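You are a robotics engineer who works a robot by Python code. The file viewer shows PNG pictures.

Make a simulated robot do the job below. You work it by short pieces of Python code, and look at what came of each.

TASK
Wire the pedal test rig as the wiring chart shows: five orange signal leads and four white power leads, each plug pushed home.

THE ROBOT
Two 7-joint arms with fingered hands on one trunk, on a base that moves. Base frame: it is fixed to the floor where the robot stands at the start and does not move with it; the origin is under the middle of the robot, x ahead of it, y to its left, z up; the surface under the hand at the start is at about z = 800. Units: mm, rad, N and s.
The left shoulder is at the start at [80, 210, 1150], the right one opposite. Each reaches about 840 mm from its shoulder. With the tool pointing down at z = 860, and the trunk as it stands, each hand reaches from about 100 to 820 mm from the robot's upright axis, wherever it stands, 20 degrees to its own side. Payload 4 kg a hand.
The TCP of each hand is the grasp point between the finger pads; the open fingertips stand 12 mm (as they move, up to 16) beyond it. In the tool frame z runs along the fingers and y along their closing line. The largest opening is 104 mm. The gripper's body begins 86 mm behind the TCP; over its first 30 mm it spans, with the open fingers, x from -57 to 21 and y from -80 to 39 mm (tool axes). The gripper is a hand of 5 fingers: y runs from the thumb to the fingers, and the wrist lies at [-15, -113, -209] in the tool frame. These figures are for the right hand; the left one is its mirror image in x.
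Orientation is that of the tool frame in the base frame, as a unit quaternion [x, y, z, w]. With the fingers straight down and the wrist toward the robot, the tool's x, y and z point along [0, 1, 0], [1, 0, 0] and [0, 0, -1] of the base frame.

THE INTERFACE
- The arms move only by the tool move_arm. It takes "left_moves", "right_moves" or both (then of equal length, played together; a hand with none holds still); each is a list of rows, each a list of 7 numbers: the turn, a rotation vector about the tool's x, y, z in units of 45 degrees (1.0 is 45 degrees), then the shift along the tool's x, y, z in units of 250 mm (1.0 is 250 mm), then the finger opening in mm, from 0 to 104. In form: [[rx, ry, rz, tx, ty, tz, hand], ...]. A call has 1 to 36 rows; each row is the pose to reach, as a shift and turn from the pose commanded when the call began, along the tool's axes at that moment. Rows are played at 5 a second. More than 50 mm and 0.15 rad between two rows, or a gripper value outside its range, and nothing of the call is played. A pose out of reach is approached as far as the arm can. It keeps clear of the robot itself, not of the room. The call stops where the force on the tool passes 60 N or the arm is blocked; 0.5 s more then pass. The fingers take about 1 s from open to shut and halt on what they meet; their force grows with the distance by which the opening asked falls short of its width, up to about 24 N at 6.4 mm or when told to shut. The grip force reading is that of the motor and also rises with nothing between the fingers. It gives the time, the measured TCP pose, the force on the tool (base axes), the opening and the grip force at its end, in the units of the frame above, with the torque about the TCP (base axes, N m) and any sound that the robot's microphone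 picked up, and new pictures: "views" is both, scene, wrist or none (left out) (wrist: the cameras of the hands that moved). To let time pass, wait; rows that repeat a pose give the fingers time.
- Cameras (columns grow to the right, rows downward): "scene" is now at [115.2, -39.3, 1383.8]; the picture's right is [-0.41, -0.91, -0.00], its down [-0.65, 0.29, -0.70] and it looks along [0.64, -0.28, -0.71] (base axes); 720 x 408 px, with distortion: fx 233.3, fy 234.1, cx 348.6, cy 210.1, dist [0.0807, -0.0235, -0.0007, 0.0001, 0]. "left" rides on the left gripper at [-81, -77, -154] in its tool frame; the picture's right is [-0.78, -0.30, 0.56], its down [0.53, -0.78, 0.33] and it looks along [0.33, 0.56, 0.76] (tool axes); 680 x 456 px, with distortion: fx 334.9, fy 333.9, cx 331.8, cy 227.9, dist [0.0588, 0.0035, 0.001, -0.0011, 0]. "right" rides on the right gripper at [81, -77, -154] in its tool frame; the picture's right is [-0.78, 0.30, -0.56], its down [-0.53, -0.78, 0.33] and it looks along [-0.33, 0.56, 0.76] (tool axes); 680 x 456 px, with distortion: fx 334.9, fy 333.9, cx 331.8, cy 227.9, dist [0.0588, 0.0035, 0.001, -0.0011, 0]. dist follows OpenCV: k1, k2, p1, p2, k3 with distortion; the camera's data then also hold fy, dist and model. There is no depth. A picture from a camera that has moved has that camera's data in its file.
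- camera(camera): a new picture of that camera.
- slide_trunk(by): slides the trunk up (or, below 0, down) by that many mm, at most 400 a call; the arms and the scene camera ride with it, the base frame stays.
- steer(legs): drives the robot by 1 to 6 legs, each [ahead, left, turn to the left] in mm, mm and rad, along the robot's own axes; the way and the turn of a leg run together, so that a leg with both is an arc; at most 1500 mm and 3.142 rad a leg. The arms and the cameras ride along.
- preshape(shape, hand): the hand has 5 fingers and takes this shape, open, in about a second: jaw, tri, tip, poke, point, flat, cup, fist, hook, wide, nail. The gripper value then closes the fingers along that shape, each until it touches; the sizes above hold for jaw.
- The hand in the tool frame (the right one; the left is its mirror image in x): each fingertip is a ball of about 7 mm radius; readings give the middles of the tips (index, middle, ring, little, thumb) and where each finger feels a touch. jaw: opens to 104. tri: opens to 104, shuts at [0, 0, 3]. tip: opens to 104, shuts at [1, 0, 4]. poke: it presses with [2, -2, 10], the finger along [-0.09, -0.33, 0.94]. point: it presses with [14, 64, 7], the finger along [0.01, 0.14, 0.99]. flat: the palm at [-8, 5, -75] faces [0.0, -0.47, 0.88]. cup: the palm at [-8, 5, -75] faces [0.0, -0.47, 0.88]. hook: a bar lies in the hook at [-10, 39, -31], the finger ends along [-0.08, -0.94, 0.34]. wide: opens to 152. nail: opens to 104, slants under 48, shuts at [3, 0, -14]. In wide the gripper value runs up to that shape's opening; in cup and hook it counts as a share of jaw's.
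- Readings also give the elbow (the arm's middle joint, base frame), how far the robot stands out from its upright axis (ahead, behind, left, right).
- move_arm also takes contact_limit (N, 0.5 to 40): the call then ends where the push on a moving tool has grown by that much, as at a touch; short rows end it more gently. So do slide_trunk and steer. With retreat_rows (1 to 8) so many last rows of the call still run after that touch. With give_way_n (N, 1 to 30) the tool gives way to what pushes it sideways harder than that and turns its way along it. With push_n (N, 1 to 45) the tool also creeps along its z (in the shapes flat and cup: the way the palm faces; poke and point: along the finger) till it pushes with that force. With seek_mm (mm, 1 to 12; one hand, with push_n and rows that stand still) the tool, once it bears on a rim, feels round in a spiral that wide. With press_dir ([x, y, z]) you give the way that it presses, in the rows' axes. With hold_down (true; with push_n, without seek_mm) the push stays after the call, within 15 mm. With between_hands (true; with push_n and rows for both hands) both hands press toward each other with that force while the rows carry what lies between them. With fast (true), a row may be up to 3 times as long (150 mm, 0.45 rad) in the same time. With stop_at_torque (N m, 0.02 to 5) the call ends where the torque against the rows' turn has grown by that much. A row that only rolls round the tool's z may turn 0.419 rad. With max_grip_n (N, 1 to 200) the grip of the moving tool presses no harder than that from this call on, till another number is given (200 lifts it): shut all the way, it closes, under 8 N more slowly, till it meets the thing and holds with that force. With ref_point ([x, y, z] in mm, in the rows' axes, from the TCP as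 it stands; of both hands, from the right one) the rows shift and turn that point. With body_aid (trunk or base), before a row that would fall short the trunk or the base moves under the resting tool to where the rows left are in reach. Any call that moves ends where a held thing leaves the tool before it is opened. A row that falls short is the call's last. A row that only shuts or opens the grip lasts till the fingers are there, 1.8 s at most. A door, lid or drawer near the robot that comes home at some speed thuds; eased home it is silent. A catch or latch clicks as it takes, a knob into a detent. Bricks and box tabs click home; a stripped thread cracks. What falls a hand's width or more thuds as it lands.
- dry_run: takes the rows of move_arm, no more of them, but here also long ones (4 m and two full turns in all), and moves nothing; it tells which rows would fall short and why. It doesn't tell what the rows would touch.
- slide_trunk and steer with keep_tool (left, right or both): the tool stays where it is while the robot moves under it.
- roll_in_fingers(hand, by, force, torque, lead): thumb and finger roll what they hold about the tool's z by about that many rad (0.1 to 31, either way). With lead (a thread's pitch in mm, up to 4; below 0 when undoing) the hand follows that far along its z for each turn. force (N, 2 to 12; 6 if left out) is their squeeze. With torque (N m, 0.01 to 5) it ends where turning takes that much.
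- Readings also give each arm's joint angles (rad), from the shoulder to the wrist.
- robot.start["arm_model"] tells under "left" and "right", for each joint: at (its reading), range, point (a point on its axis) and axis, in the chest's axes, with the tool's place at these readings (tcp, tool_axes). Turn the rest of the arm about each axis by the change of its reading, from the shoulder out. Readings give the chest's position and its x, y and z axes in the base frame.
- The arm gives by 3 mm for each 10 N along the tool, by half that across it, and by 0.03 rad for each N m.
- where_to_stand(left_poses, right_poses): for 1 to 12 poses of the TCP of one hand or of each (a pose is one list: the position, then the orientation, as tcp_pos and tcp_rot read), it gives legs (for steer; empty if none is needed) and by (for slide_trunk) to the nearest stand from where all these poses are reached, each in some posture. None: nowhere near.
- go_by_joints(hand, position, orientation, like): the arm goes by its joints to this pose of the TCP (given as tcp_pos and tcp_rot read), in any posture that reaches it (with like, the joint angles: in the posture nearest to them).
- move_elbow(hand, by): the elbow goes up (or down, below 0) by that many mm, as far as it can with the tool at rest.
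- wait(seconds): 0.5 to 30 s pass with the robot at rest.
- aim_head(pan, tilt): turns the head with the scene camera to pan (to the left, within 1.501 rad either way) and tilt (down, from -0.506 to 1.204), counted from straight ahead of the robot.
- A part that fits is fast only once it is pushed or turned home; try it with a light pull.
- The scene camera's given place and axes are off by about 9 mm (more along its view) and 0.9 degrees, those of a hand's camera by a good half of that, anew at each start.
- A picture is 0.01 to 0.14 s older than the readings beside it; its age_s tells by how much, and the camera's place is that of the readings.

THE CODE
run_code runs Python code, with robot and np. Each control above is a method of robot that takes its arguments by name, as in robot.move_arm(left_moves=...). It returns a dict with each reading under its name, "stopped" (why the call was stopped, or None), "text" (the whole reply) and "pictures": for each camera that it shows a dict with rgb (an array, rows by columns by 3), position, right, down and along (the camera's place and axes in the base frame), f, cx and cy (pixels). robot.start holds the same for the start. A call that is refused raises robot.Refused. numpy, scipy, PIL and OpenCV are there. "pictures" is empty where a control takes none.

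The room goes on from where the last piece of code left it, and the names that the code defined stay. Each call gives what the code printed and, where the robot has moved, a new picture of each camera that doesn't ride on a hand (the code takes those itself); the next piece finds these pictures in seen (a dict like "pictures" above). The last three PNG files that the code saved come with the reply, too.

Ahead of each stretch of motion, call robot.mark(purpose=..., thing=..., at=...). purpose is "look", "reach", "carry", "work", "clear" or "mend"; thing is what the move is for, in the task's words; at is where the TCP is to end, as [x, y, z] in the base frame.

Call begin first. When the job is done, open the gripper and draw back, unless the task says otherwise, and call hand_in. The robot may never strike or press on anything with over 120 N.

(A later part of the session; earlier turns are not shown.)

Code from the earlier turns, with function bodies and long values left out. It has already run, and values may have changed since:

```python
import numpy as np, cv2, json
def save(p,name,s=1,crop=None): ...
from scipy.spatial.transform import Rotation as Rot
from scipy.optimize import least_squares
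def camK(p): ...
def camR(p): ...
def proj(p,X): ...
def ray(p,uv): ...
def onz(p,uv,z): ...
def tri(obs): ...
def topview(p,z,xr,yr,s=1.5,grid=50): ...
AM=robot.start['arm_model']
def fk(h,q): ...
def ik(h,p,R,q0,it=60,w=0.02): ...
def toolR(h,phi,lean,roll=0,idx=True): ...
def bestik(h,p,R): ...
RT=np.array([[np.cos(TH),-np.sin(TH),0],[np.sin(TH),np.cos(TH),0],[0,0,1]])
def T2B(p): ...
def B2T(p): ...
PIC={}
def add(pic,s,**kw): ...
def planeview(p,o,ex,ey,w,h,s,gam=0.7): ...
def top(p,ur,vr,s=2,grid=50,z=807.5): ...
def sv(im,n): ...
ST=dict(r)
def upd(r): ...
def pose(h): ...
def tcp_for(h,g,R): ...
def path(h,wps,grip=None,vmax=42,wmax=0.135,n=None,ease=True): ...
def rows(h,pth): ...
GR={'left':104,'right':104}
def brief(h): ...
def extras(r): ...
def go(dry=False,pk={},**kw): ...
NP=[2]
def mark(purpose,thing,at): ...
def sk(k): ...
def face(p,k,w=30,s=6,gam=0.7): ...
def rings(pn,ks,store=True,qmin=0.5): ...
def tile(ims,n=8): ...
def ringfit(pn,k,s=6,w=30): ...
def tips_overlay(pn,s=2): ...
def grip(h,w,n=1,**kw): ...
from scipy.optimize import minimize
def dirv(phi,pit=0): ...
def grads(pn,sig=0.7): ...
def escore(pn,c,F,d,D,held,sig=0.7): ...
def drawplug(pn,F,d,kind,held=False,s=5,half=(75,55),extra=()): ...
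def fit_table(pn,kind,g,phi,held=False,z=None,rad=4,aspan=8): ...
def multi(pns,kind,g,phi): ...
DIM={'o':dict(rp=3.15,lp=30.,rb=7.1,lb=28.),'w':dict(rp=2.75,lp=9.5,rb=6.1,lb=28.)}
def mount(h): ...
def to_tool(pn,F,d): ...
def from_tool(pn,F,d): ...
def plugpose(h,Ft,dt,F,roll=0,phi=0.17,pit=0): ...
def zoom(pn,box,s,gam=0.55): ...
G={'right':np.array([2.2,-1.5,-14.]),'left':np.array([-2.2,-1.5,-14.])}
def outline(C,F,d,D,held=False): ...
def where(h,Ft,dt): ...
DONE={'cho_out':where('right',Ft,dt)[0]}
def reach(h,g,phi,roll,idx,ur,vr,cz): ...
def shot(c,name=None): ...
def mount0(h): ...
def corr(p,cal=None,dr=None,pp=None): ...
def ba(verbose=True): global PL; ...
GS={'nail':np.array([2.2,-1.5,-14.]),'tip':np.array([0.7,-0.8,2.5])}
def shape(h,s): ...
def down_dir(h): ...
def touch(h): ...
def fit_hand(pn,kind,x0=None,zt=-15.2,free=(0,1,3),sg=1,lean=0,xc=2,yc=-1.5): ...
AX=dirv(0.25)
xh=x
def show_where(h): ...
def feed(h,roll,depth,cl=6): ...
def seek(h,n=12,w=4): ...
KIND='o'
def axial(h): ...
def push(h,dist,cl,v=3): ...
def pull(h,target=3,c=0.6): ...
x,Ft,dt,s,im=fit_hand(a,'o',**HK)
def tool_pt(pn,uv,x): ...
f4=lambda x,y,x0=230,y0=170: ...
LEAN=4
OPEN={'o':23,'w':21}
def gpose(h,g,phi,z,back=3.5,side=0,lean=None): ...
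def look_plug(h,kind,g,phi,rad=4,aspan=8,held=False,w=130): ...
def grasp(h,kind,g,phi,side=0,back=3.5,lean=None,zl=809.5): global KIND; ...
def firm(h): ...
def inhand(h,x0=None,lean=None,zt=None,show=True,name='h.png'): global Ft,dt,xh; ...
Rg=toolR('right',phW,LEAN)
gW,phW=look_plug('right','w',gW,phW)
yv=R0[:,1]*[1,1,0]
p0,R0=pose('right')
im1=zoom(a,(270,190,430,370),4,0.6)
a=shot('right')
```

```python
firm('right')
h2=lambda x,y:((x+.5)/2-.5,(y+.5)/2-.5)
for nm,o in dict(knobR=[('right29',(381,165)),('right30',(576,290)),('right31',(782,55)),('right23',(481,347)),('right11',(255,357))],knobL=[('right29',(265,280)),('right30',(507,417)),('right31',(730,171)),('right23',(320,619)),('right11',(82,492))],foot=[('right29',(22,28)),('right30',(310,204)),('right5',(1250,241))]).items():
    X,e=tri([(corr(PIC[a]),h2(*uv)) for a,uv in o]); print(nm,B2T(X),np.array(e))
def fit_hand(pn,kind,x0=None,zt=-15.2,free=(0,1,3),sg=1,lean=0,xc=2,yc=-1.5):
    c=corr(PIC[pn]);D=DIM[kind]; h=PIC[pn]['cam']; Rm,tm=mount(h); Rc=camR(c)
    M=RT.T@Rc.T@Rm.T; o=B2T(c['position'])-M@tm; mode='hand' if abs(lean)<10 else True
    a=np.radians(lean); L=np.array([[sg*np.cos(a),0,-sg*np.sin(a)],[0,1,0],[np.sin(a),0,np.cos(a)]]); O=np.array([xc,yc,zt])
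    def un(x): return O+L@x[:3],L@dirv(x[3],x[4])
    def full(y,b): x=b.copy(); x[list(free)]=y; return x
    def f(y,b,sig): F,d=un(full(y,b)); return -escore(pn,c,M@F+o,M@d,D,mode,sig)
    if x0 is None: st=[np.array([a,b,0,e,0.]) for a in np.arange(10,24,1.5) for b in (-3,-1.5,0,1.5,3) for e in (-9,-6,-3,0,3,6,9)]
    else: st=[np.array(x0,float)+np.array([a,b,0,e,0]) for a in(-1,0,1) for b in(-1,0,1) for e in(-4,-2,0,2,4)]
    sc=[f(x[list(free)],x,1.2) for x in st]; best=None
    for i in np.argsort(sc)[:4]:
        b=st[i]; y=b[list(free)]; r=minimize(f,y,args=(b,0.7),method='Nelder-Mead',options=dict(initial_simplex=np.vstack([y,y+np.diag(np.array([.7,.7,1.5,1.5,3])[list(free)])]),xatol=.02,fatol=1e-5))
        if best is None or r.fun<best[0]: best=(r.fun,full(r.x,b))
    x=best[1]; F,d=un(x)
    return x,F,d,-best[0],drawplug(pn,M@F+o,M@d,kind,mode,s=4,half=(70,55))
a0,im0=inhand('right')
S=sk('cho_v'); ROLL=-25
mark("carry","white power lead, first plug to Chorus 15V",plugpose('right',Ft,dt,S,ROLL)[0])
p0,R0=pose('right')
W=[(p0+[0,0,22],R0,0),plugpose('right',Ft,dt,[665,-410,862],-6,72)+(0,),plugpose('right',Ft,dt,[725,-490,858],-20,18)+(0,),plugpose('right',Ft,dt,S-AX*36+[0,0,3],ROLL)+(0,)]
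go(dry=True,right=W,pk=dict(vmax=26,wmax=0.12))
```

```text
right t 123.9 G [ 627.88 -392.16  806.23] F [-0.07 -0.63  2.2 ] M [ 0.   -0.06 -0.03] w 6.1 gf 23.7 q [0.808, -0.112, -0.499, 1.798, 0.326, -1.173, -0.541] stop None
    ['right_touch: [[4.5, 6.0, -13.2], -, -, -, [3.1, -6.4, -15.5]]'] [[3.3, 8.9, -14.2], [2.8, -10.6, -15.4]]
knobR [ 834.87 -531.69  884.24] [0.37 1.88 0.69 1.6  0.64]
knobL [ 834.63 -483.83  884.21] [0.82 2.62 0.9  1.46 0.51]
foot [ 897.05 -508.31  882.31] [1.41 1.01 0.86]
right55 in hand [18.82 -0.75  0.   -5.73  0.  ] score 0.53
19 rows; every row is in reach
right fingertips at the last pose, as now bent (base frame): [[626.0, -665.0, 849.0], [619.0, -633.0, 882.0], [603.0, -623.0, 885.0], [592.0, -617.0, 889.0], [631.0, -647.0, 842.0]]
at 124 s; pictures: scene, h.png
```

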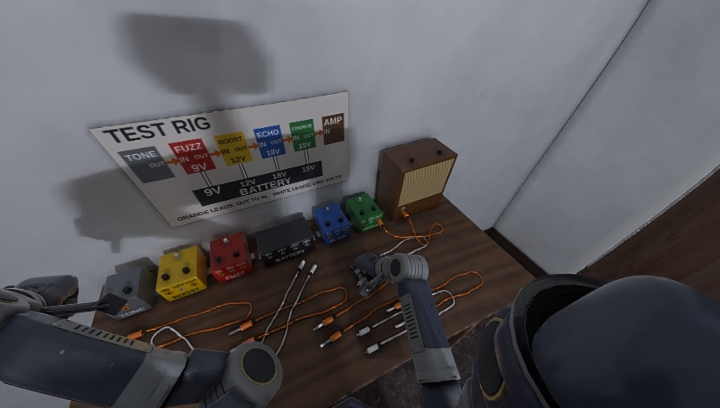

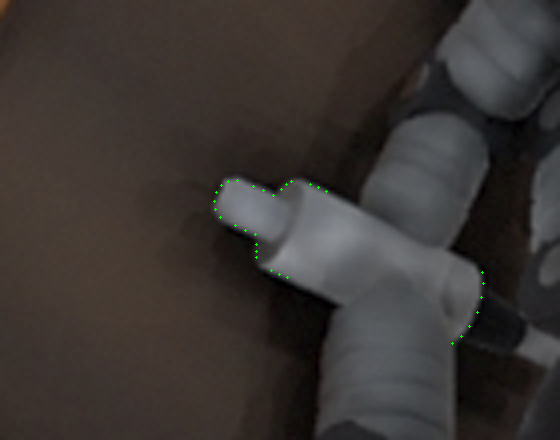

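```python
go(right=W,pk=dict(vmax=26,wmax=0.12))
a,im=inhand('right',xh); show_where('right'); save(PIC[a],'r.png',2); print(ST['right_fingertips'])
```

```text
right t 128.2 G [ 751.63 -508.47  844.42] F [ 0.03  0.31 -0.3 ] M [-0.03  0.   -0.02] w 5.7 gf 23.8 q [0.208, 0.639, -0.689, 0.925, -0.642, -1.803, 1.955] stop None
   >> right_touch: [[3.2, 5.4, -13.0], -, -, -, [2.7, -7.0, -15.3]] | right joints allow a turn about the tool's z of: [1.047, -4.712]
right56 in hand [19.22 -0.49  0.   -3.76  0.  ] score 0.37
   F-S [-34.14  -0.54   2.53] yaw -1.3 pitch 0.8
[[3.3, 8.9, -14.2], [-7.8, -2.7, -57.6], [-24.5, -4.7, -65.9], [-37.2, -5.1, -70.4], [2.8, -10.6, -15.4]]
at 128 s; pictures: scene, h.png, r.png
```

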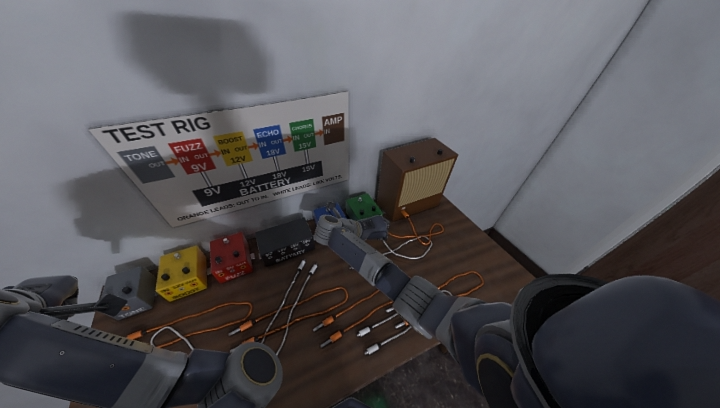

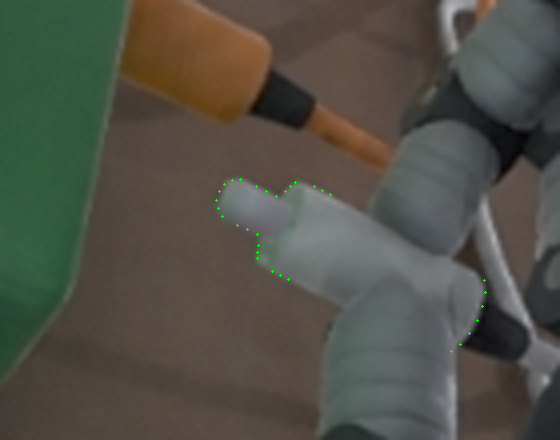

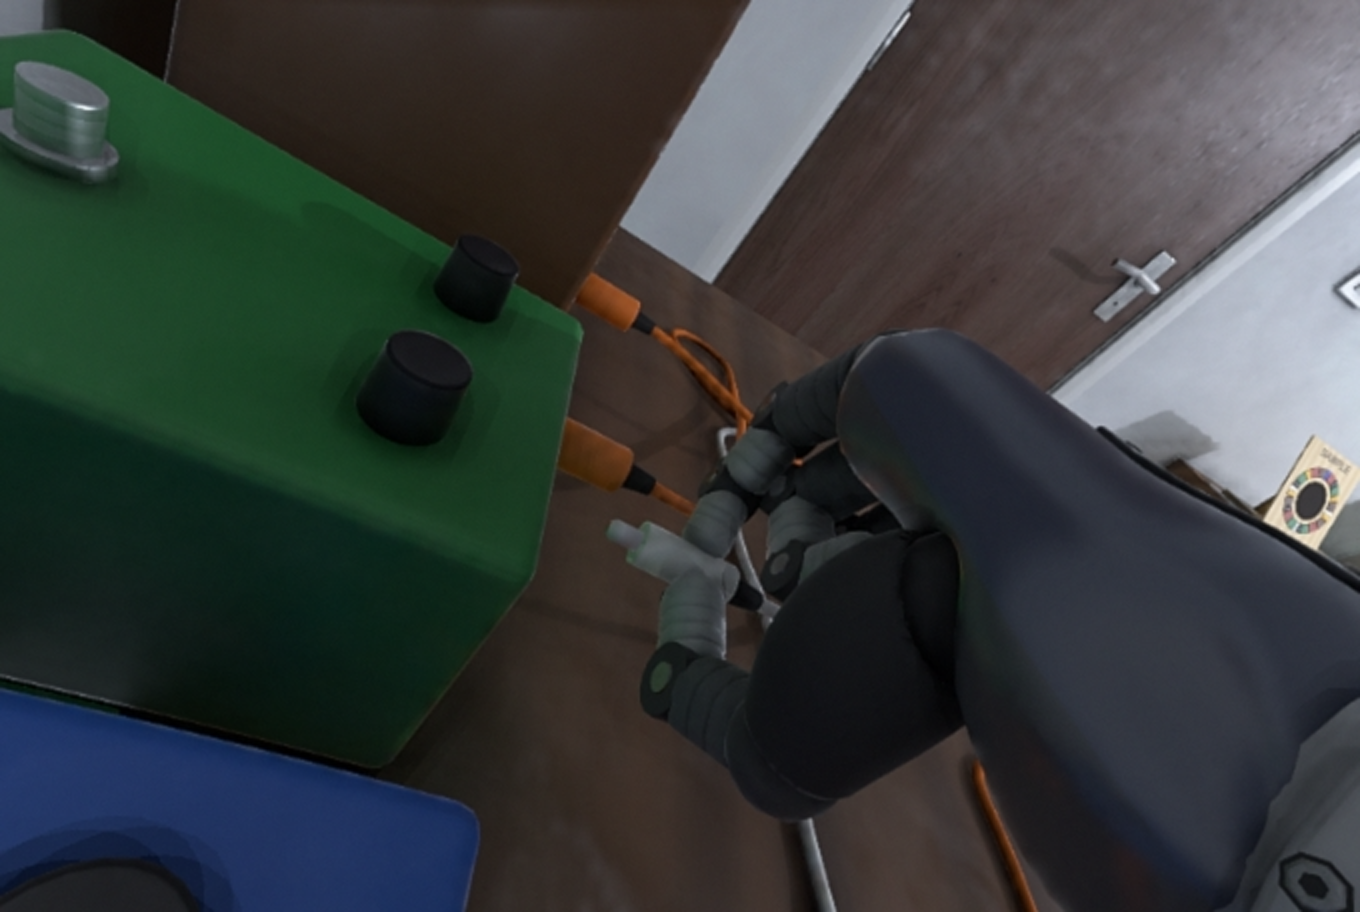

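```python
def insert(h,thing,n=20,w=3.5,gap=2.5,off=(0,0,0)):
    lp=DIM[KIND]['lp']; T=S+np.array(off,float)
    mark("work",thing,plugpose(h,Ft,dt,S,ROLL)[0])
    go(**{h:[plugpose(h,Ft,dt,T-AX*(lp+gap+6),ROLL)+(0,),plugpose(h,Ft,dt,T-AX*(lp+gap),ROLL)+(0,)]},pk=dict(vmax=8),contact_limit=8); show_where(h)
    r=seek(h,n,w); show_where(h); return 'snap' in r['text']
sn=insert('right','white plug into Chorus 15V'); print(sn)
a=shot('right'); save(PIC[a],'r.png',2)
```

```text
right t 129.8 G [ 774.65 -508.53  841.5 ] F [-0.38  0.33 -0.5 ] M [-0.    0.02  0.01] w 5.7 gf 24.0 q [0.166, 0.703, -0.675, 0.812, -0.616, -1.744, 1.963] stop None
   >> right_touch: [[3.3, 5.1, -12.8], -, -, -, [2.9, -6.2, -15.3]] | right joints allow a turn about the tool's z of: [0.698, -4.014]
   F-S [-11.1   -0.08  -0.5 ] yaw 0.3 pitch 0.4
right t 134.7 G [ 787.85 -506.28  842.58] F [-7.04 -0.09  0.9 ] M [-0.01 -0.1   0.01] w 6.0 gf 24.5 q [0.187, 0.668, -0.684, 0.853, -0.656, -1.662, 2.042] stop stopped in row 3 (right hand): it sank and bears again, or is held from two sides; the commanded pose is now the measured one
   >> left_mean force: [-0.09, -0.06, -0.01] | right_mean force: [-7.15, 2.04, 0.47] | right_touch: [[3.2, 4.9, -12.7], -, -, -, [1.7, -5.3, -14.0]] | right joints allow a turn about the tool's z of: [1.047, -4.363] | the right tool went since the first touch: [10.1, -1.0, -0.2] | heard: snap | stopped in row 3 (right hand): it sank and bears again, or is held from two sides; the commanded pose is now the measured one
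   F-S [1.88 2.96 2.8 ] yaw 2.7 pitch 7.2
True
at 135 s; pictures: scene, r.png
```

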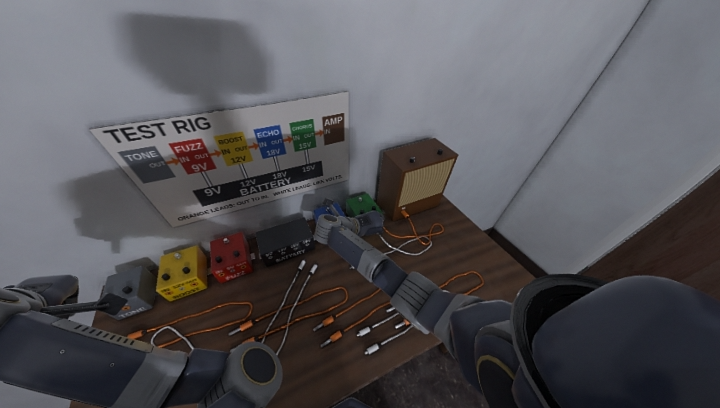

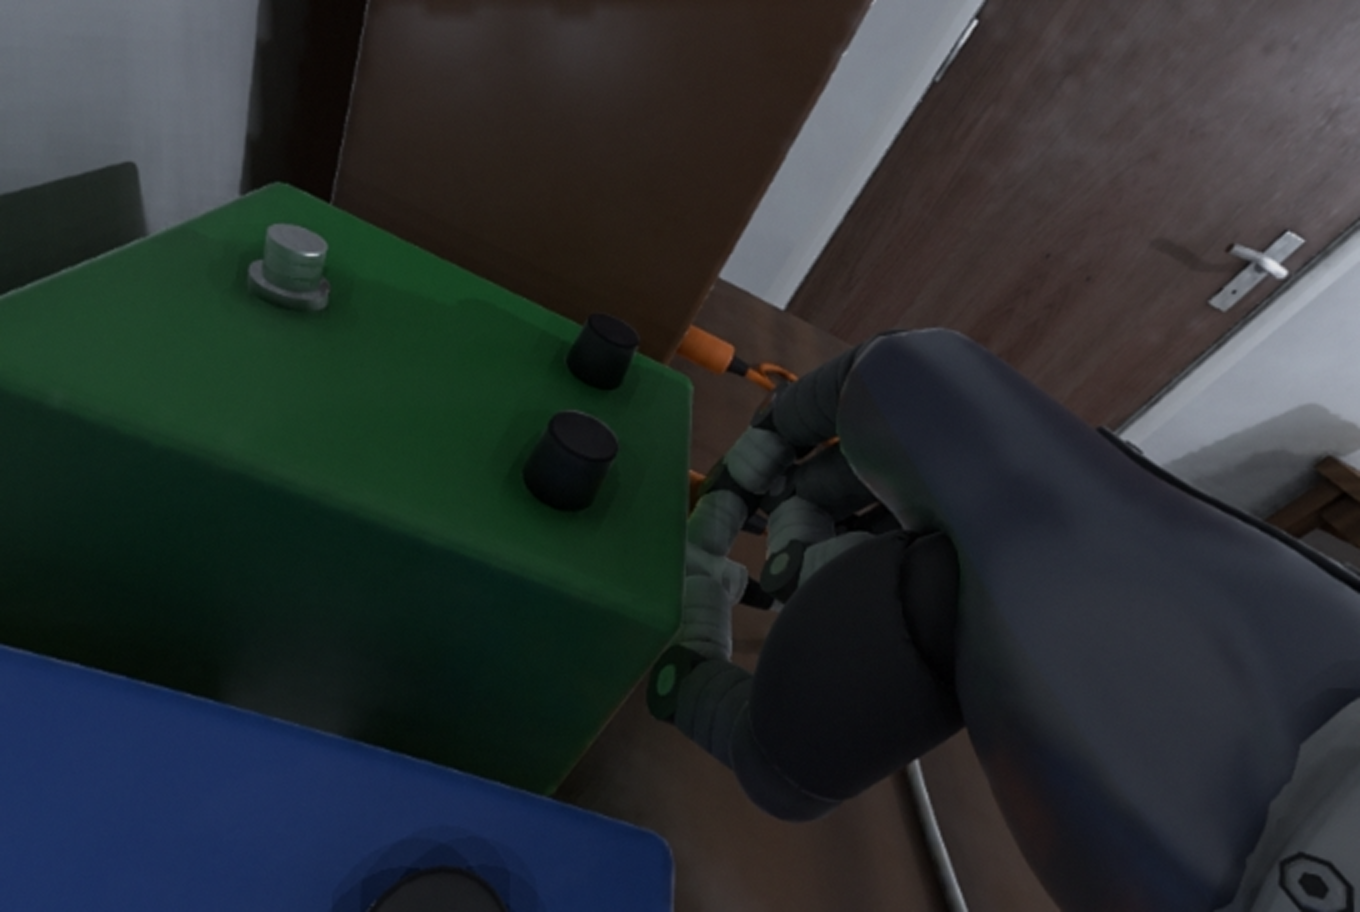

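```python
pull('right',3,0.55)
b=shot('scene'); sv(top(PIC[b],(420,840),(-780,-100),2,50),'b.png')
```

```text
right t 135.6 G [ 787.09 -505.33  841.39] F [3.11 0.26 0.7 ] M [-0.01  0.04  0.01] w 6.0 gf 23.9 q [0.194, 0.656, -0.688, 0.878, -0.663, -1.667, 2.033] stop None
   >> right_touch: [[3.8, 5.5, -13.1], -, -, -, [3.8, -6.2, -14.8]] | right joints allow a turn about the tool's z of: [1.047, -4.538]
   F-S [1.11 3.99 1.63] yaw 3.0 pitch 7.2
at 136 s; pictures: scene, b.png
```

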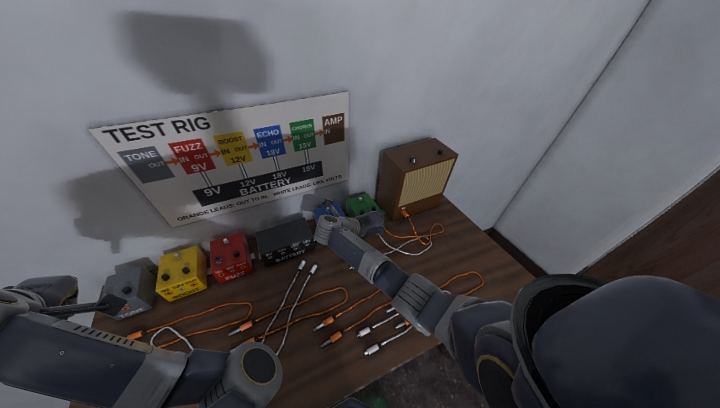

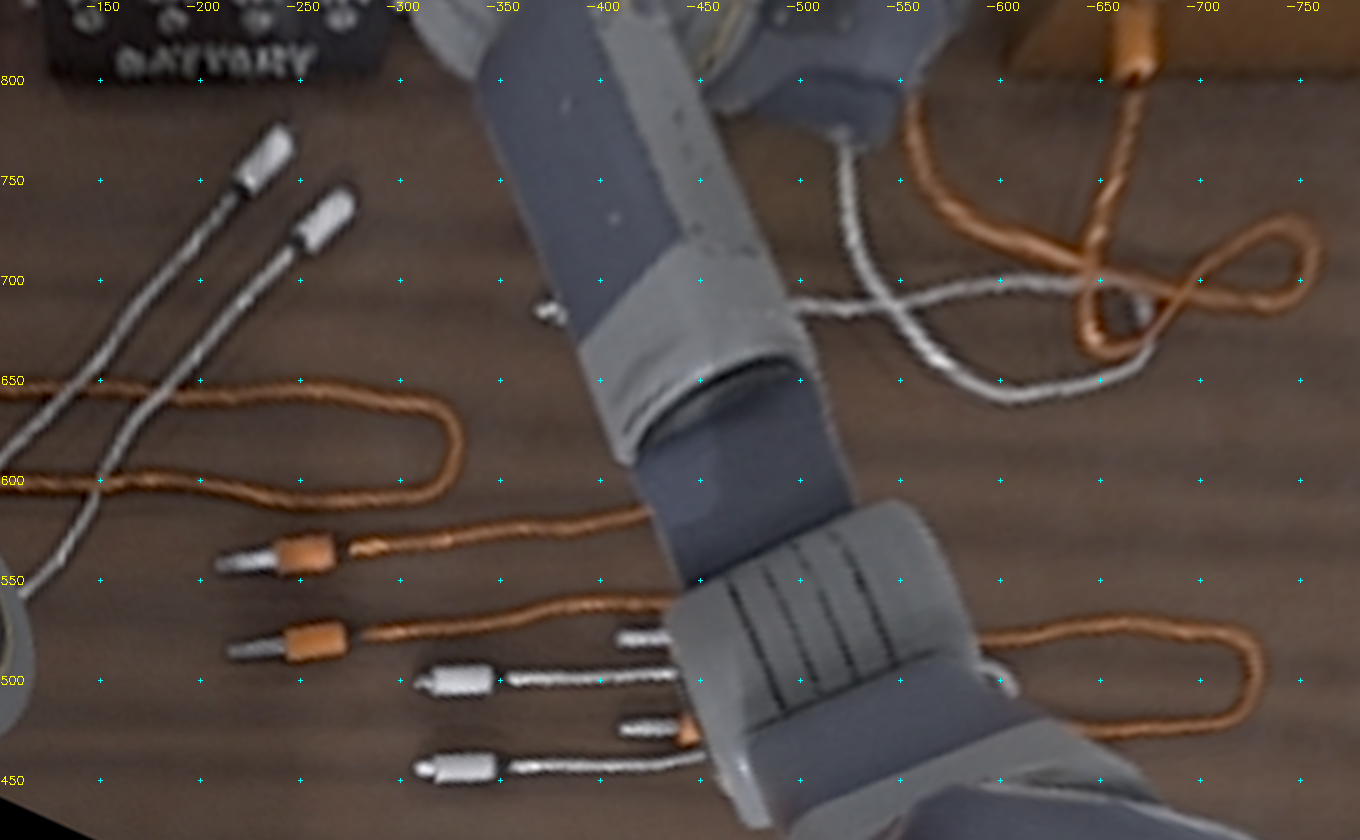

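```python
DONE['cho_v']=1
def reach2(h,g,phi,roll,base,cz,q0s=(-1.5,0,1.5,2.5),lean=4):
    R=toolR(h,phi,lean,roll,True); p=np.array(g,float)-R@(GS['nail']*[1 if h=='right' else -1,1,1])
    Z=Rot.from_rotvec([0,0,np.radians(base[2])]).as_matrix(); pc=Z.T@(p-[base[0],base[1],cz]); best=(-1,None)
    for j7 in q0s:
        q,e,er,pts=ik(h,pc,Z.T@R,[0.5,0.9,0,1.2,0,-1,j7],35)
        rg=np.array(AM[h]['range']); m=np.minimum(q-rg[:,0],rg[:,1]-q); m[3]-=0.35
        if e<2 and er<0.02 and m.min()>best[0]: best=(m.min(),q)
    return best
for base in [(210,-20,0),(200,-20,25),(200,-20,45)]:
    print(base)
    for k in ['tone_out','boost_in','boost_v','fuzz_in','fuzz_out','bat12','bat18','echo_in']:
        s='  %-9s'%k
        for roll in (-22,0,25):
            s+=' | %d:'%roll
            for cz in (1170,1240,1310): s+=' %5.2f'%reach2('right',sk(k)-[17,0,0],0,roll,base,cz,(1.5,2.5))[0]
        print(s)
for base in [(210,-172,0),(210,-260,0)]:
    print('left',base)
    for k in ['tone_out','boost_v','fuzz_v','bat9','bat12','bat18']:
        s='  %-9s'%k
        for roll in (22,0,-25):
            s+=' | %d:'%roll
            for cz in (1170,1240): s+=' %5.2f'%reach2('left',sk(k)-[17,0,0],0,roll,base,cz,(1.5,2.5))[0]
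        print(s)
```

```text
(210, -20, 0)
  tone_out  | -22: -1.00 -1.00 -1.00 | 0: -1.00 -1.00 -1.00 | 25: -1.00 -1.00 -1.00
  boost_in  | -22: -1.00 -1.00 -1.00 | 0: -1.00 -1.00 -1.00 | 25: -1.00 -1.00 -1.00
  boost_v   | -22: -1.00 -1.00 -1.00 | 0: -1.00 -1.00 -1.00 | 25: -0.07 -1.00 -1.00
  fuzz_in   | -22: -1.00 -1.00 -1.00 | 0: -0.11 -1.00 -1.00 | 25:  0.19  0.28  0.02
  fuzz_out  | -22: -1.00 -1.00 -1.00 | 0:  0.14  0.04 -1.00 | 25:  0.15  0.33  0.25
  bat12     | -22:  0.16  0.05 -1.00 | 0:  0.17  0.30  0.20 | 25:  0.13  0.31  0.45
  bat18     | -22:  0.25  0.29 -0.11 | 0:  0.23  0.36  0.33 | 25:  0.15  0.34  0.47
  echo_in   | -22:  0.36  0.40  0.06 | 0:  0.30  0.45  0.37 | 25:  0.21  0.39  0.40
(200, -20, 25)
  tone_out  | -22: -1.00 -1.00 -1.00 | 0: -1.00 -1.00 -1.00 | 25:  0.00 -0.28 -1.00
  boost_in  | -22: -1.00 -1.00 -1.00 | 0: -0.06 -1.00 -1.00 | 25:  0.15  0.31  0.19
  boost_v   | -22: -1.00 -1.00 -1.00 | 0:  0.07 -0.06 -1.00 | 25:  0.12  0.28  0.33
  fuzz_in   | -22:  0.03 -0.07 -1.00 | 0:  0.11  0.18  0.25 | 25:  0.05  0.21  0.41
  fuzz_out  | -22:  0.10  0.13 -0.11 | 0:  0.12  0.19  0.33 | 25:  0.03  0.20  0.40
  bat12     | -22:  0.18  0.24  0.34 | 0:  0.15  0.26  0.41 | 25:  0.04  0.23  0.44
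  bat18     | -22:  0.27  0.35  0.46 | 0:  0.22  0.35  0.51 | 25:  0.09  0.28  0.49
  echo_in   | -22:  0.41  0.50  0.55 | 0:  0.33  0.47  0.64 | 25:  0.16  0.35  0.56
(200, -20, 45)
  tone_out  | -22: -1.00 -1.00 -1.00 | 0:  0.01 -0.35 -1.00 | 25:  0.15  0.29  0.29
  boost_in  | -22: -1.00 -0.35 -1.00 | 0:  0.11  0.15  0.18 | 25:  0.07  0.20  0.38
  boost_v   | -22:  0.02  0.01 -1.00 | 0:  0.13  0.15  0.28 | 25:  0.06  0.18  0.37
  fuzz_in   | -22:  0.13  0.12  0.19 | 0:  0.15  0.15  0.28 | 25:  0.01  0.15  0.35
  fuzz_out  | -22:  0.14  0.15  0.24 | 0:  0.12  0.16  0.31 | 25:  0.00  0.16  0.37
  bat12     | -22:  0.21  0.29  0.40 | 0:  0.18  0.30  0.46 | 25:  0.06  0.24  0.45
  bat18     | -22:  0.37  0.46  0.58 | 0:  0.30  0.44  0.61 | 25:  0.14  0.32  0.52
  echo_in   | -22:  0.57  0.67  0.73 | 0:  0.45  0.60  0.77 | 25:  0.25  0.42  0.61
left (210, -172, 0)
  tone_out  | 22:  0.44  0.44 | 0:  0.36  0.51 | -25:  0.26  0.44
  boost_v   | 22:  0.26  0.33 | 0:  0.24  0.37 | -25:  0.15  0.34
  fuzz_v    | 22:  0.12 -0.16 | 0:  0.15  0.28 | -25:  0.12  0.31
  bat9      | 22: -1.00 -1.00 | 0:  0.11 -0.16 | -25:  0.17  0.35
  bat12     | 22: -1.00 -1.00 | 0: -0.19 -1.00 | -25:  0.20  0.25
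  bat18     | 22: -1.00 -1.00 | 0: -1.00 -1.00 | -25:  0.00 -0.28
left (210, -260, 0)
  tone_out  | 22:  0.58  0.39 | 0:  0.49  0.46 | -25:  0.38  0.27
  boost_v   | 22:  0.38  0.43 | 0:  0.32  0.47 | -25:  0.22  0.41
  fuzz_v    | 22:  0.21  0.23 | 0:  0.20  0.33 | -25:  0.14  0.32
  bat9      | 22:  0.07 -1.00 | 0:  0.15  0.28 | -25:  0.13  0.31
  bat12     | 22: -0.24 -1.00 | 0:  0.14  0.14 | -25:  0.14  0.32
  bat18     | 22: -1.00 -1.00 | 0: -0.12 -1.00 | -25:  0.20  0.28
at 136 s; pictures: none, as the robot has not moved
```

```python
jobs=[('W2a',(761,-232),-25,0),('W2b',(730,-262),-45,0),('W3a',(685,-394),87,0),('O2a',(646,-50),95,0),('O2b',(602,-50),92,0),('W1a',(507,-25),212,0),('W1b',(479,10),212,0),('W4a',(500,-331),93,0),('W4b',(457,-333),92,0),
('O1a',(742,205),90,0),('O1b',(694,220),85,0),('O3a',(563,-252),96,0),('O3b',(519,-257),96,0),('O5a',(522,-453),90,0),('O5b',(478,-455),90,0)]
socks=[('echo_v',0),('bat18',0),('bat15',-12),('fuzz_out',5),('boost_in',25),('bat12',-12),('boost_v',25),('bat9',-12),('fuzz_v',-24),('fuzz_in',-24),('tone_out',25),('echo_in',-24),('boost_out',25),('cho_in',-24),('echo_out',25)]
for base in [(205,-15,45)]:
  print(base)
  for n,g,ph,ro in jobs:
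    s='  %-9s'%n
    for cz in (1240,1300):
        m,q=reach2('right',[g[0],g[1],806],ph,ro,base,cz); s+=' %5.2f'%m
    print(s,q)
  for k,ro in socks:
    s='  %-9s'%k
    for cz in (1240,1300):
        m,q=reach2('right',sk(k)-[14,0,0],0,ro,base,cz,(0,1.5,2.5)); s+=' %5.2f'%m
    print(s,q)
print(B2T(onz(corr(PIC['scene0']),(278,373),0)), B2T(onz(corr(PIC['scene0']),(240,331),730)),B2T(onz(corr(PIC['scene0']),(400,284),800)))
```

```text
(205, -15, 45)
  W2a        0.35  0.46 [ 0.28  0.39  0.8   1.16 -0.92 -1.54  1.86]
  W2b        0.31  0.40 [ 0.33  0.48  0.99  1.11 -1.02 -1.61  2.01]
  W3a        0.52  0.66 [ 1.17  0.35  0.99  1.25  0.35 -1.35 -1.35]
  O2a        0.16  0.36 [ 0.33 -0.53  0.16  1.85 -0.03 -0.69  0.29]
  O2b        0.09  0.30 [ 0.34 -0.68  0.06  1.91 -0.23 -0.62  0.54]
  W1a        0.19  0.33 [ 0.09 -0.38  0.44  1.75  0.76 -1.67 -1.87]
  W1b        0.22  0.42 [ 0.03 -0.44  0.3   1.8   0.76 -1.54 -1.73]
  W4a        0.47  0.66 [ 0.78 -0.41  1.19  1.56  1.04 -1.32 -1.39]
  W4b        0.49  0.63 [ 0.8  -0.52  1.2   1.54  1.16 -1.31 -1.45]
  O1a        0.80  0.84 [ 0.3   0.3  -0.58  1.22 -0.41 -1.12  1.21]
  O1b        0.67  0.83 [-0.44  0.24  0.21  1.25 -0.64 -1.18  1.28]
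  O3a        0.29  0.48 [ 0.74 -0.58  0.77  1.73  1.02 -0.99 -1.08]
  O3b        0.28  0.48 [ 0.82 -0.66  0.78  1.74  1.13 -1.02 -1.22]
  O5a        0.17  0.24 [ 1.63  0.55  1.24  1.15  0.05 -1.67 -1.93]
  O5b        0.11  0.48 [ 0.07 -0.67  1.69  1.13  1.37 -1.21 -1.42]
  echo_v     0.73  0.84 [ 0.71  0.44  0.76  1.22 -0.82 -1.14  1.08]
  bat18      0.51  0.64 [ 0.44  0.3   0.64  1.35 -0.79 -1.37  1.37]
  bat15      0.45  0.55 [ 0.29  0.27  0.54  1.28 -1.   -1.46  1.64]
  fuzz_out   0.27  0.37 [-0.06  0.38  0.69  1.29 -0.8  -1.64  1.76]
  boost_in   0.30  0.42 [-0.28  0.62  0.8   1.1  -0.65 -1.59  1.97]
  bat12      0.38  0.47 [ 0.18  0.29  0.55  1.25 -1.01 -1.53  1.71]
  boost_v    0.28  0.40 [-0.25  0.56  0.79  1.18 -0.6  -1.61  1.91]
  bat9       0.32  0.41 [ 0.07  0.33  0.58  1.22 -1.03 -1.59  1.78]
  fuzz_v     0.20  0.25 [-0.12  0.59  0.64  0.77 -1.32 -1.75  2.09]
  fuzz_in    0.17  0.22 [-0.12  0.66  0.62  0.65 -1.32 -1.78  2.17]
  tone_out   0.37  0.36 [-0.27  0.83  0.75  0.74 -0.74 -1.51  2.2 ]
  echo_in    0.74  0.75 [ 0.71  0.27  0.33  1.14 -1.19 -1.23  1.66]
  boost_out  0.26  0.38 [-0.2   0.5   0.77  1.25 -0.56 -1.63  1.86]
  cho_in     0.77  0.55 [ 0.92  0.47  0.66  0.94 -1.39 -0.82  1.5 ]
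  echo_out   0.57  0.61 [ 1.16  0.64  0.58  0.99 -0.43 -1.36  0.77]
[446.04 273.11   0.  ] [383.87 217.43 730.  ] [ 385.96 -207.85  800.  ]
at 136 s; pictures: none, as the robot has not moved
```

```python
def release(h,w=None):
    grip(h,w or (OPEN[KIND]-3))
    p0,R0=pose(h); return (p0-R0[:,2]*22-AX*6,R0,GR[h])
mark("clear","white plug in Chorus 15V",[690,-350,880])
w0=release('right')
Rn=toolR('right',0,LEAN,0)
go(right=[w0,(tcp_for('right',[720,-440,895],toolR('right',0,LEAN,-10)),toolR('right',0,LEAN,-10),21),(tcp_for('right',[690,-350,890],Rn),Rn,21)])
a=shot('right'); save(PIC[a],'r.png',2); print(a)
print('cho_v',fit_table(a,'w',sk('cho_v')[:2]-[14,0],0,z=842.8,rad=2,aspan=4)[0]+[14,0,0]-sk('cho_v'))
print(ST['robot x, y, heading'])
```

```text
right t 137.2 G [ 783.91 -506.57  841.41] F [ 0.15  0.24 -0.4 ] M [0.   0.03 0.  ] w 18.4 gf 0.2 q [0.195, 0.653, -0.688, 0.881, -0.665, -1.669, 2.035] stop None
   >> left_mean force: [-0.05, 0.01, -0.04] | right_mean force: [1.11, -0.52, 0.38] | right joints allow a turn about the tool's z of: [1.047, -4.538]
   tips [[2.5, 16.8, -14.2], [2.5, -16.6, -15.0]]
right t 139.8 G [ 690.32 -350.76  888.91] F [-0.11 -0.43 -1.3 ] M [-0.02 -0.02  0.01] w 20.1 gf 0.1 q [-0.344, 0.478, -0.033, 1.435, -0.684, -2.011, 1.695] stop None
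   >> right joints allow a turn about the tool's z of: [1.92, -5.236]
right59
cho_v [ 1.25  1.37 -0.01]
[164.6, -210.3, -0.212]
at 140 s; pictures: scene, r.png
```

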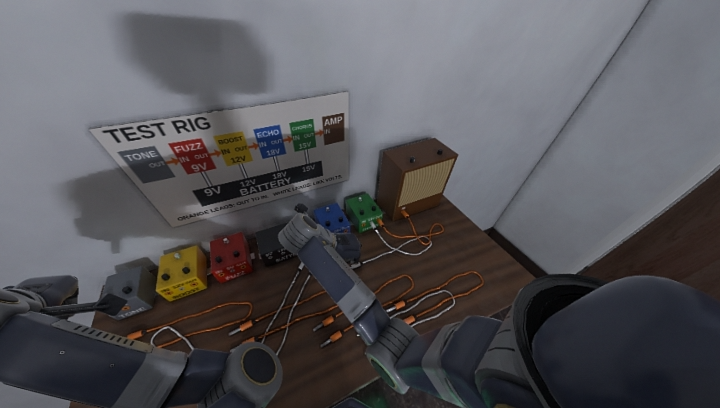

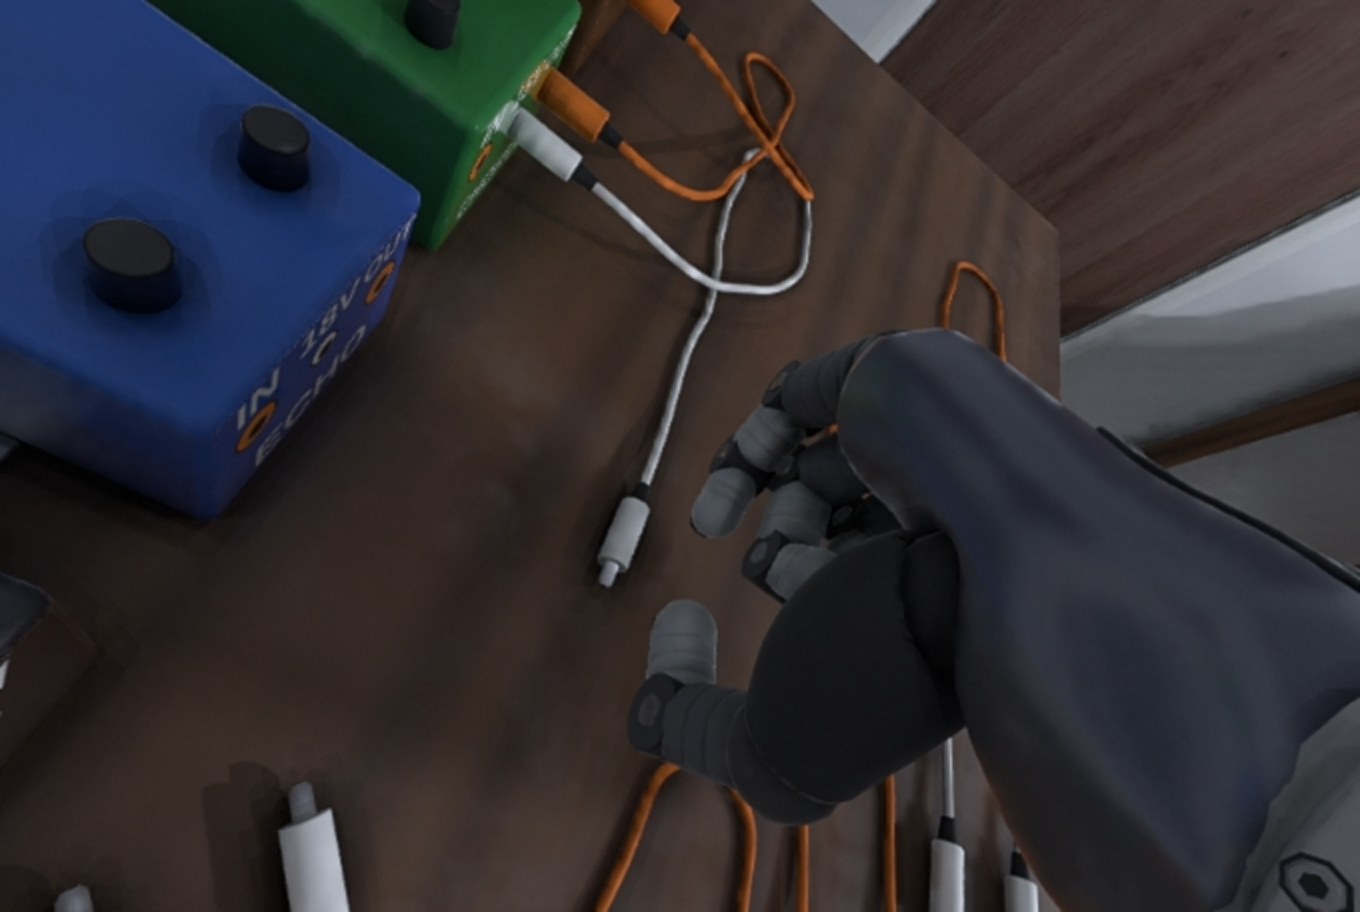

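```python
mark("reach","white power lead by the battery, first plug (for Echo 18V)",[690,-350,875])
r=upd(robot.slide_trunk(by=60,keep_tool='right')); brief('right'); extras(r)
r=upd(robot.steer(legs=[[54,151,0.785]],keep_tool='right')); brief('right'); brief('left'); extras(r); print(r['robot x, y, heading'],B2T(r['chest position']),B2T(r['right_elbow']),B2T(r['left_elbow']),r['stands out'])
a=shot('right'); save(PIC[a],'r.png',2); print(a)
sv(tile(rings(a,['echo_in','echo_v','echo_out','cho_in'],False),4),'a.png')
```

```text
right t 141.3 G [ 689.67 -351.44  887.61] F [ 0.18 -1.29 -0.3 ] M [-0.03 -0.05 -0.02] w 20.1 gf 0.1 q [-0.361, 0.415, -0.007, 1.311, -0.653, -1.859, 1.812] stop None
right t 148.1 G [ 689.53 -352.19  889.11] F [-0.19 -0.55 -1.  ] M [ 0.05  0.02 -0.01] w 20.1 gf 0.0 q [0.564, 0.077, 0.745, 1.733, -0.576, -1.395, 1.051] stop None
left t 148.1 G [ 284.99  557.72 1101.56] F [ 0.12 -0.08  0.4 ] M [-0.03  0.01  0.  ] w 26.9 gf 0.0 q [-0.557, 0.789, 1.005, 2.033, -0.585, -1.581, -1.016] stop None
[192.7, -58.0, 0.575] [ 200.72  -14.61 1299.  ] [410.8  -94.73 997.4 ] [ 310.01  217.63 1078.3 ] [516.0, 270.0, 386.0, 633.0]
right60
at 148 s; pictures: scene, r.png, a.png
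```

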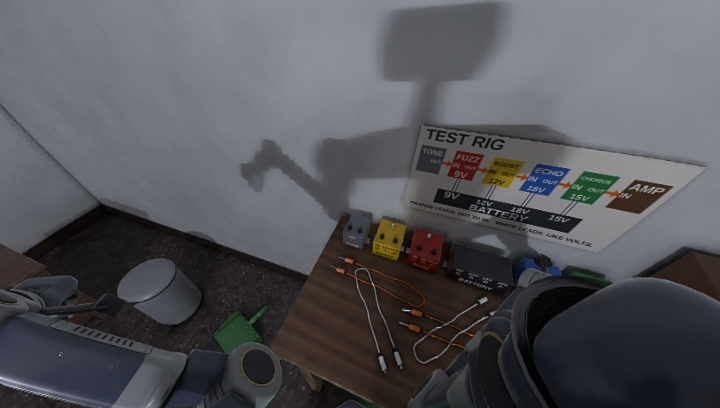

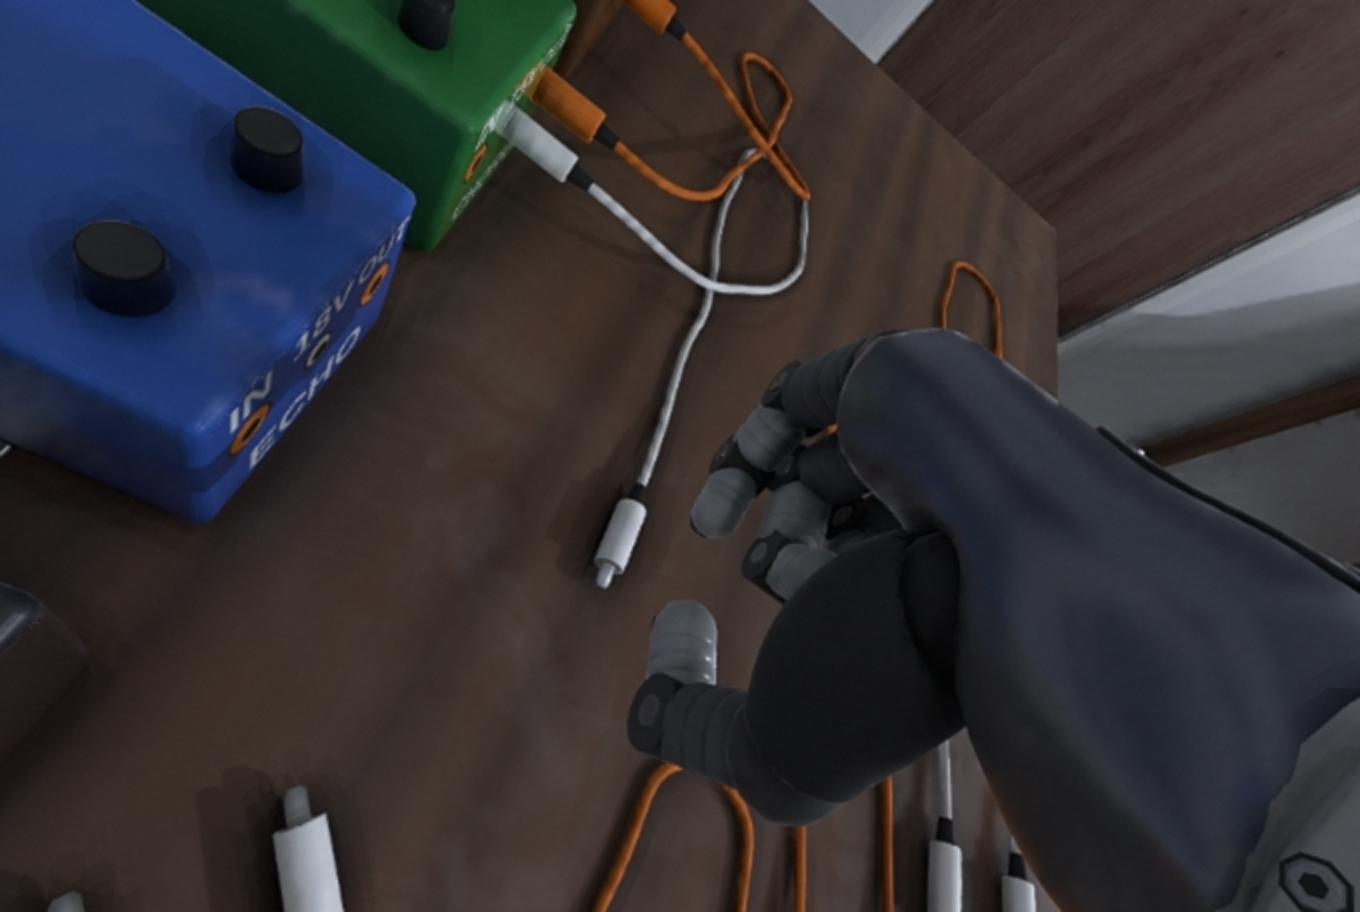

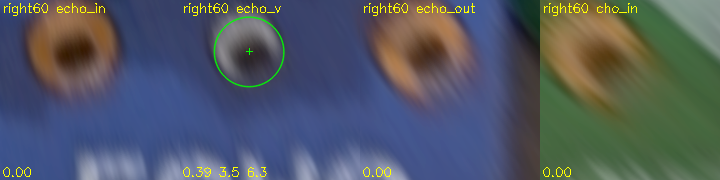

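```python
def knobs(k):
    c=sk(k); return [c+[30.1,24,41.4],c+[30.1,-24,41.4]]
def reg_manual(pn,pts,uvs):
    c=corr(PIC[pn]); f=lambda t:np.r_[(proj(c,T2B(np.array(pts)+t))-np.array(uvs)).ravel()/0.4,t/3]
    s=least_squares(f,np.zeros(3)); return s.x,s.fun[:-3]*0.4
E=knobs('echo_v')+[sk('echo_in'),sk('echo_out')]
print(reg_manual('right59',E,[h2(128,249),h2(274,133),h2(256,427),h2(379,283)]))
print(reg_manual('right60',E,[h2(119,252),h2(267,135),h2(249,430),h2(374,284)]))
C=knobs('cho_v')
for pn,uv in [('right23',[(320,619),(481,347)]),('right56',[(428,358),(486,258)]),('right11',[(82,492),(255,357)]),('right29',[(265,280),(381,165)])]:
    print(pn,reg_manual(pn,C,[h2(*x) for x in uv]))
b=shot('scene'); sv(top(PIC[b],(400,840),(-330,300),2,50),'b.png')
```

```text
(array([ 2.3 ,  1.15, -1.57]), array([ 0.55, -0.29,  0.75, -0.66, -0.78,  0.34, -0.85,  0.86]))
(array([ 1.78,  0.31, -1.25]), array([ 0.51, -0.32,  0.5 , -0.82, -0.35,  0.28, -1.01,  1.19]))
right23 (array([ 1.25,  0.38, -0.04]), array([-0.49, -0.3 ,  0.66,  0.39]))
right56 (array([ 2.38, -2.39, -2.8 ]), array([ 0.07,  0.19, -0.07, -0.25]))
right11 (array([ 0.4 ,  0.67, -1.44]), array([-0.1 , -0.09,  0.13,  0.1 ]))
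right29 (array([ 0.9 ,  0.31, -1.06]), array([ 0.21,  0.25, -0.24, -0.3 ]))
at 148 s; pictures: b.png
```

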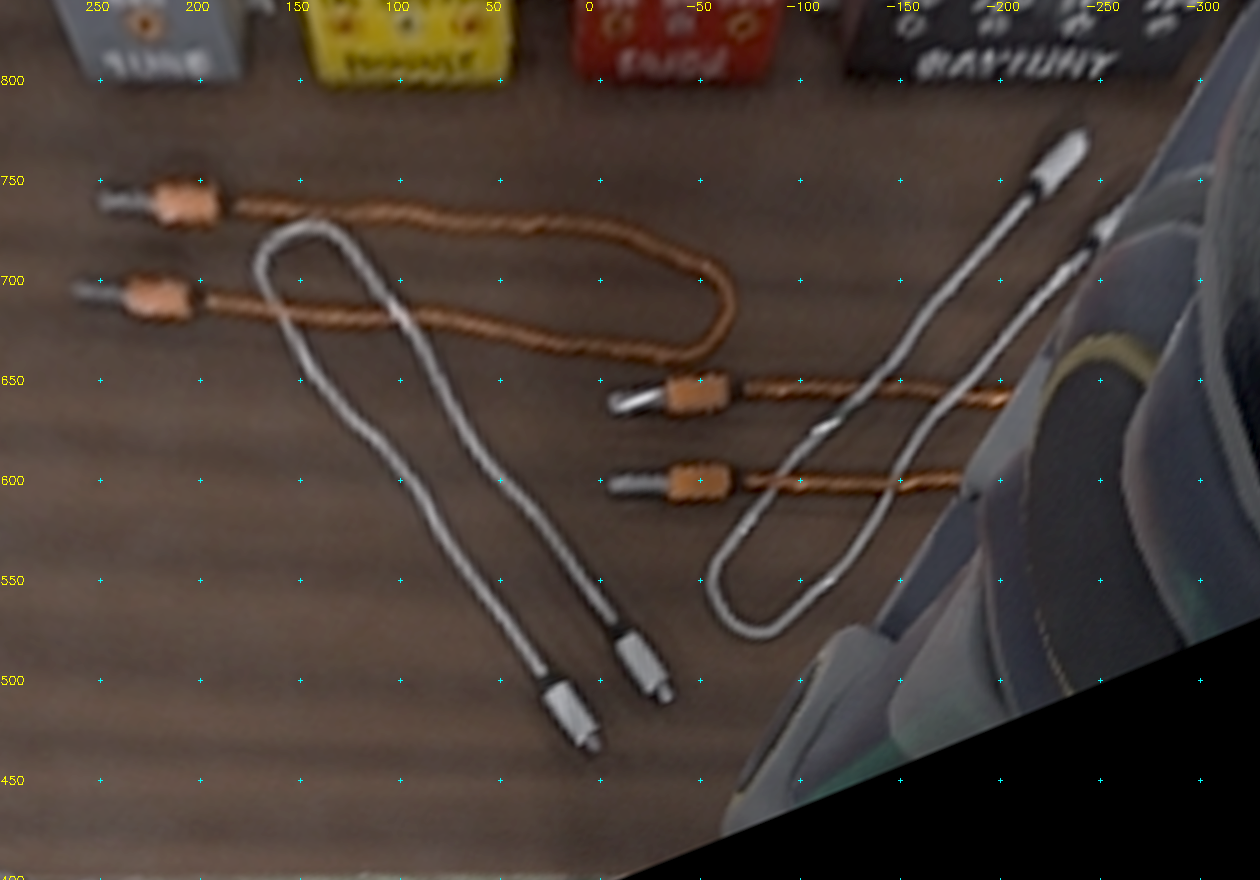

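```python
gW,phW=(761,-231),-40
mark("reach","white power lead by the battery, first plug (for Echo 18V)",[757,-229,793])
W=[gpose('right',(735,-260),-24,880)+(21,),gpose('right',(750,-228),-34,850)+(21,)]
go(right=W,pk=dict(vmax=30))
gW,phW=look_plug('right','w',gW,phW)
print(fit_table('right%d'%(NP[0]-1),'w',(730,-262),-45))
```

```text
right t 150.8 G [ 747.4  -224.48  850.31] F [-0.25 -0.26  0.2 ] M [ 0.    0.03 -0.01] w 20.1 gf 0.1 q [0.358, 0.393, 0.651, 1.285, -0.862, -1.782, 1.915] stop None
   >> right joints allow a turn about the tool's z of: [1.571, -2.443]
right62 plug [ 759.73 -232.96  806.  ] phi -42.3 score 0.57
(array([ 730.31, -263.56,  806.  ]), np.float64(-47.598369690863365), np.float64(0.550762269393365))
at 151 s; pictures: scene, a.png
```

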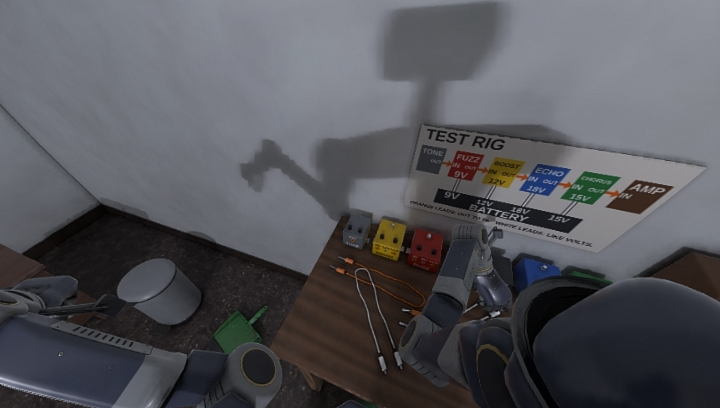

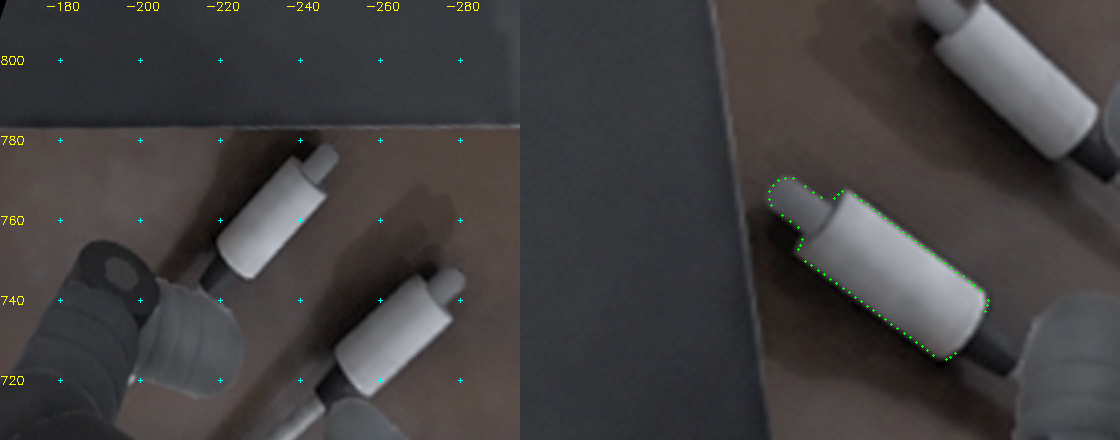

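```python
def grasp(h,kind,g,phi,side=0,back=3.5,lean=None,zl=809.5,dpsi=0,cl=None,w=None):
    global KIND; KIND=kind; w=w or OPEN[kind]
    g2=np.array(g[:2])-dirv(phi)[:2]*back
    kw={} if cl is None else dict(contact_limit=cl)
    go(**{h:[gpose(h,g2,phi+dpsi,824,0,side,lean)+(w,),gpose(h,g2,phi+dpsi,zl,0,side,lean)+(w,)]},pk=dict(vmax=10),**kw)
    p,R=pose(h)
    if (p+R@G[h])[2]>zl+2.5: print('   !! stopped high'); return False
    r=upd(robot.move_arm(**{h+'_moves':[[0,0,0,0,0,0,x] for x in (w,w,0,0,0)]},push_n=3,press_dir=down_dir(h),max_grip_n=8)); GR[h]=0; brief(h); print('   ',touch(h),np.array(ST[h+'_fingertips'])[[0,4]].tolist())
    p,R=pose(h); return (p+R@G[h])[2]<808
ok=grasp('right','w',gW,phW,side=-1.5,dpsi=6,cl=5); print(ok)
a=shot('right'); save(PIC[a],'r.png',2)
```

```text
right t 153.3 G [ 757.82 -230.13  809.31] F [-0.08 -1.04  0.5 ] M [-0.01 -0.04  0.  ] w 20.2 gf 0.1 q [0.412, 0.436, 0.661, 1.094, -0.878, -1.669, 2.026] stop None
   >> right joints allow a turn about the tool's z of: [1.396, -4.887]
right t 155.8 G [ 757.67 -229.22  805.82] F [-0.59  0.38  3.1 ] M [-0.01 -0.02 -0.01] w 8.2 gf 8.1 q [0.414, 0.438, 0.661, 1.08, -0.878, -1.66, 2.035] stop None
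    ['right_touch: [[3.9, 6.2, -12.6], -, -, -, [1.9, -7.0, -14.7]]'] [[4.6, 10.4, -14.0], [3.0, -11.9, -16.7]]
True
at 156 s; pictures: scene, r.png
```

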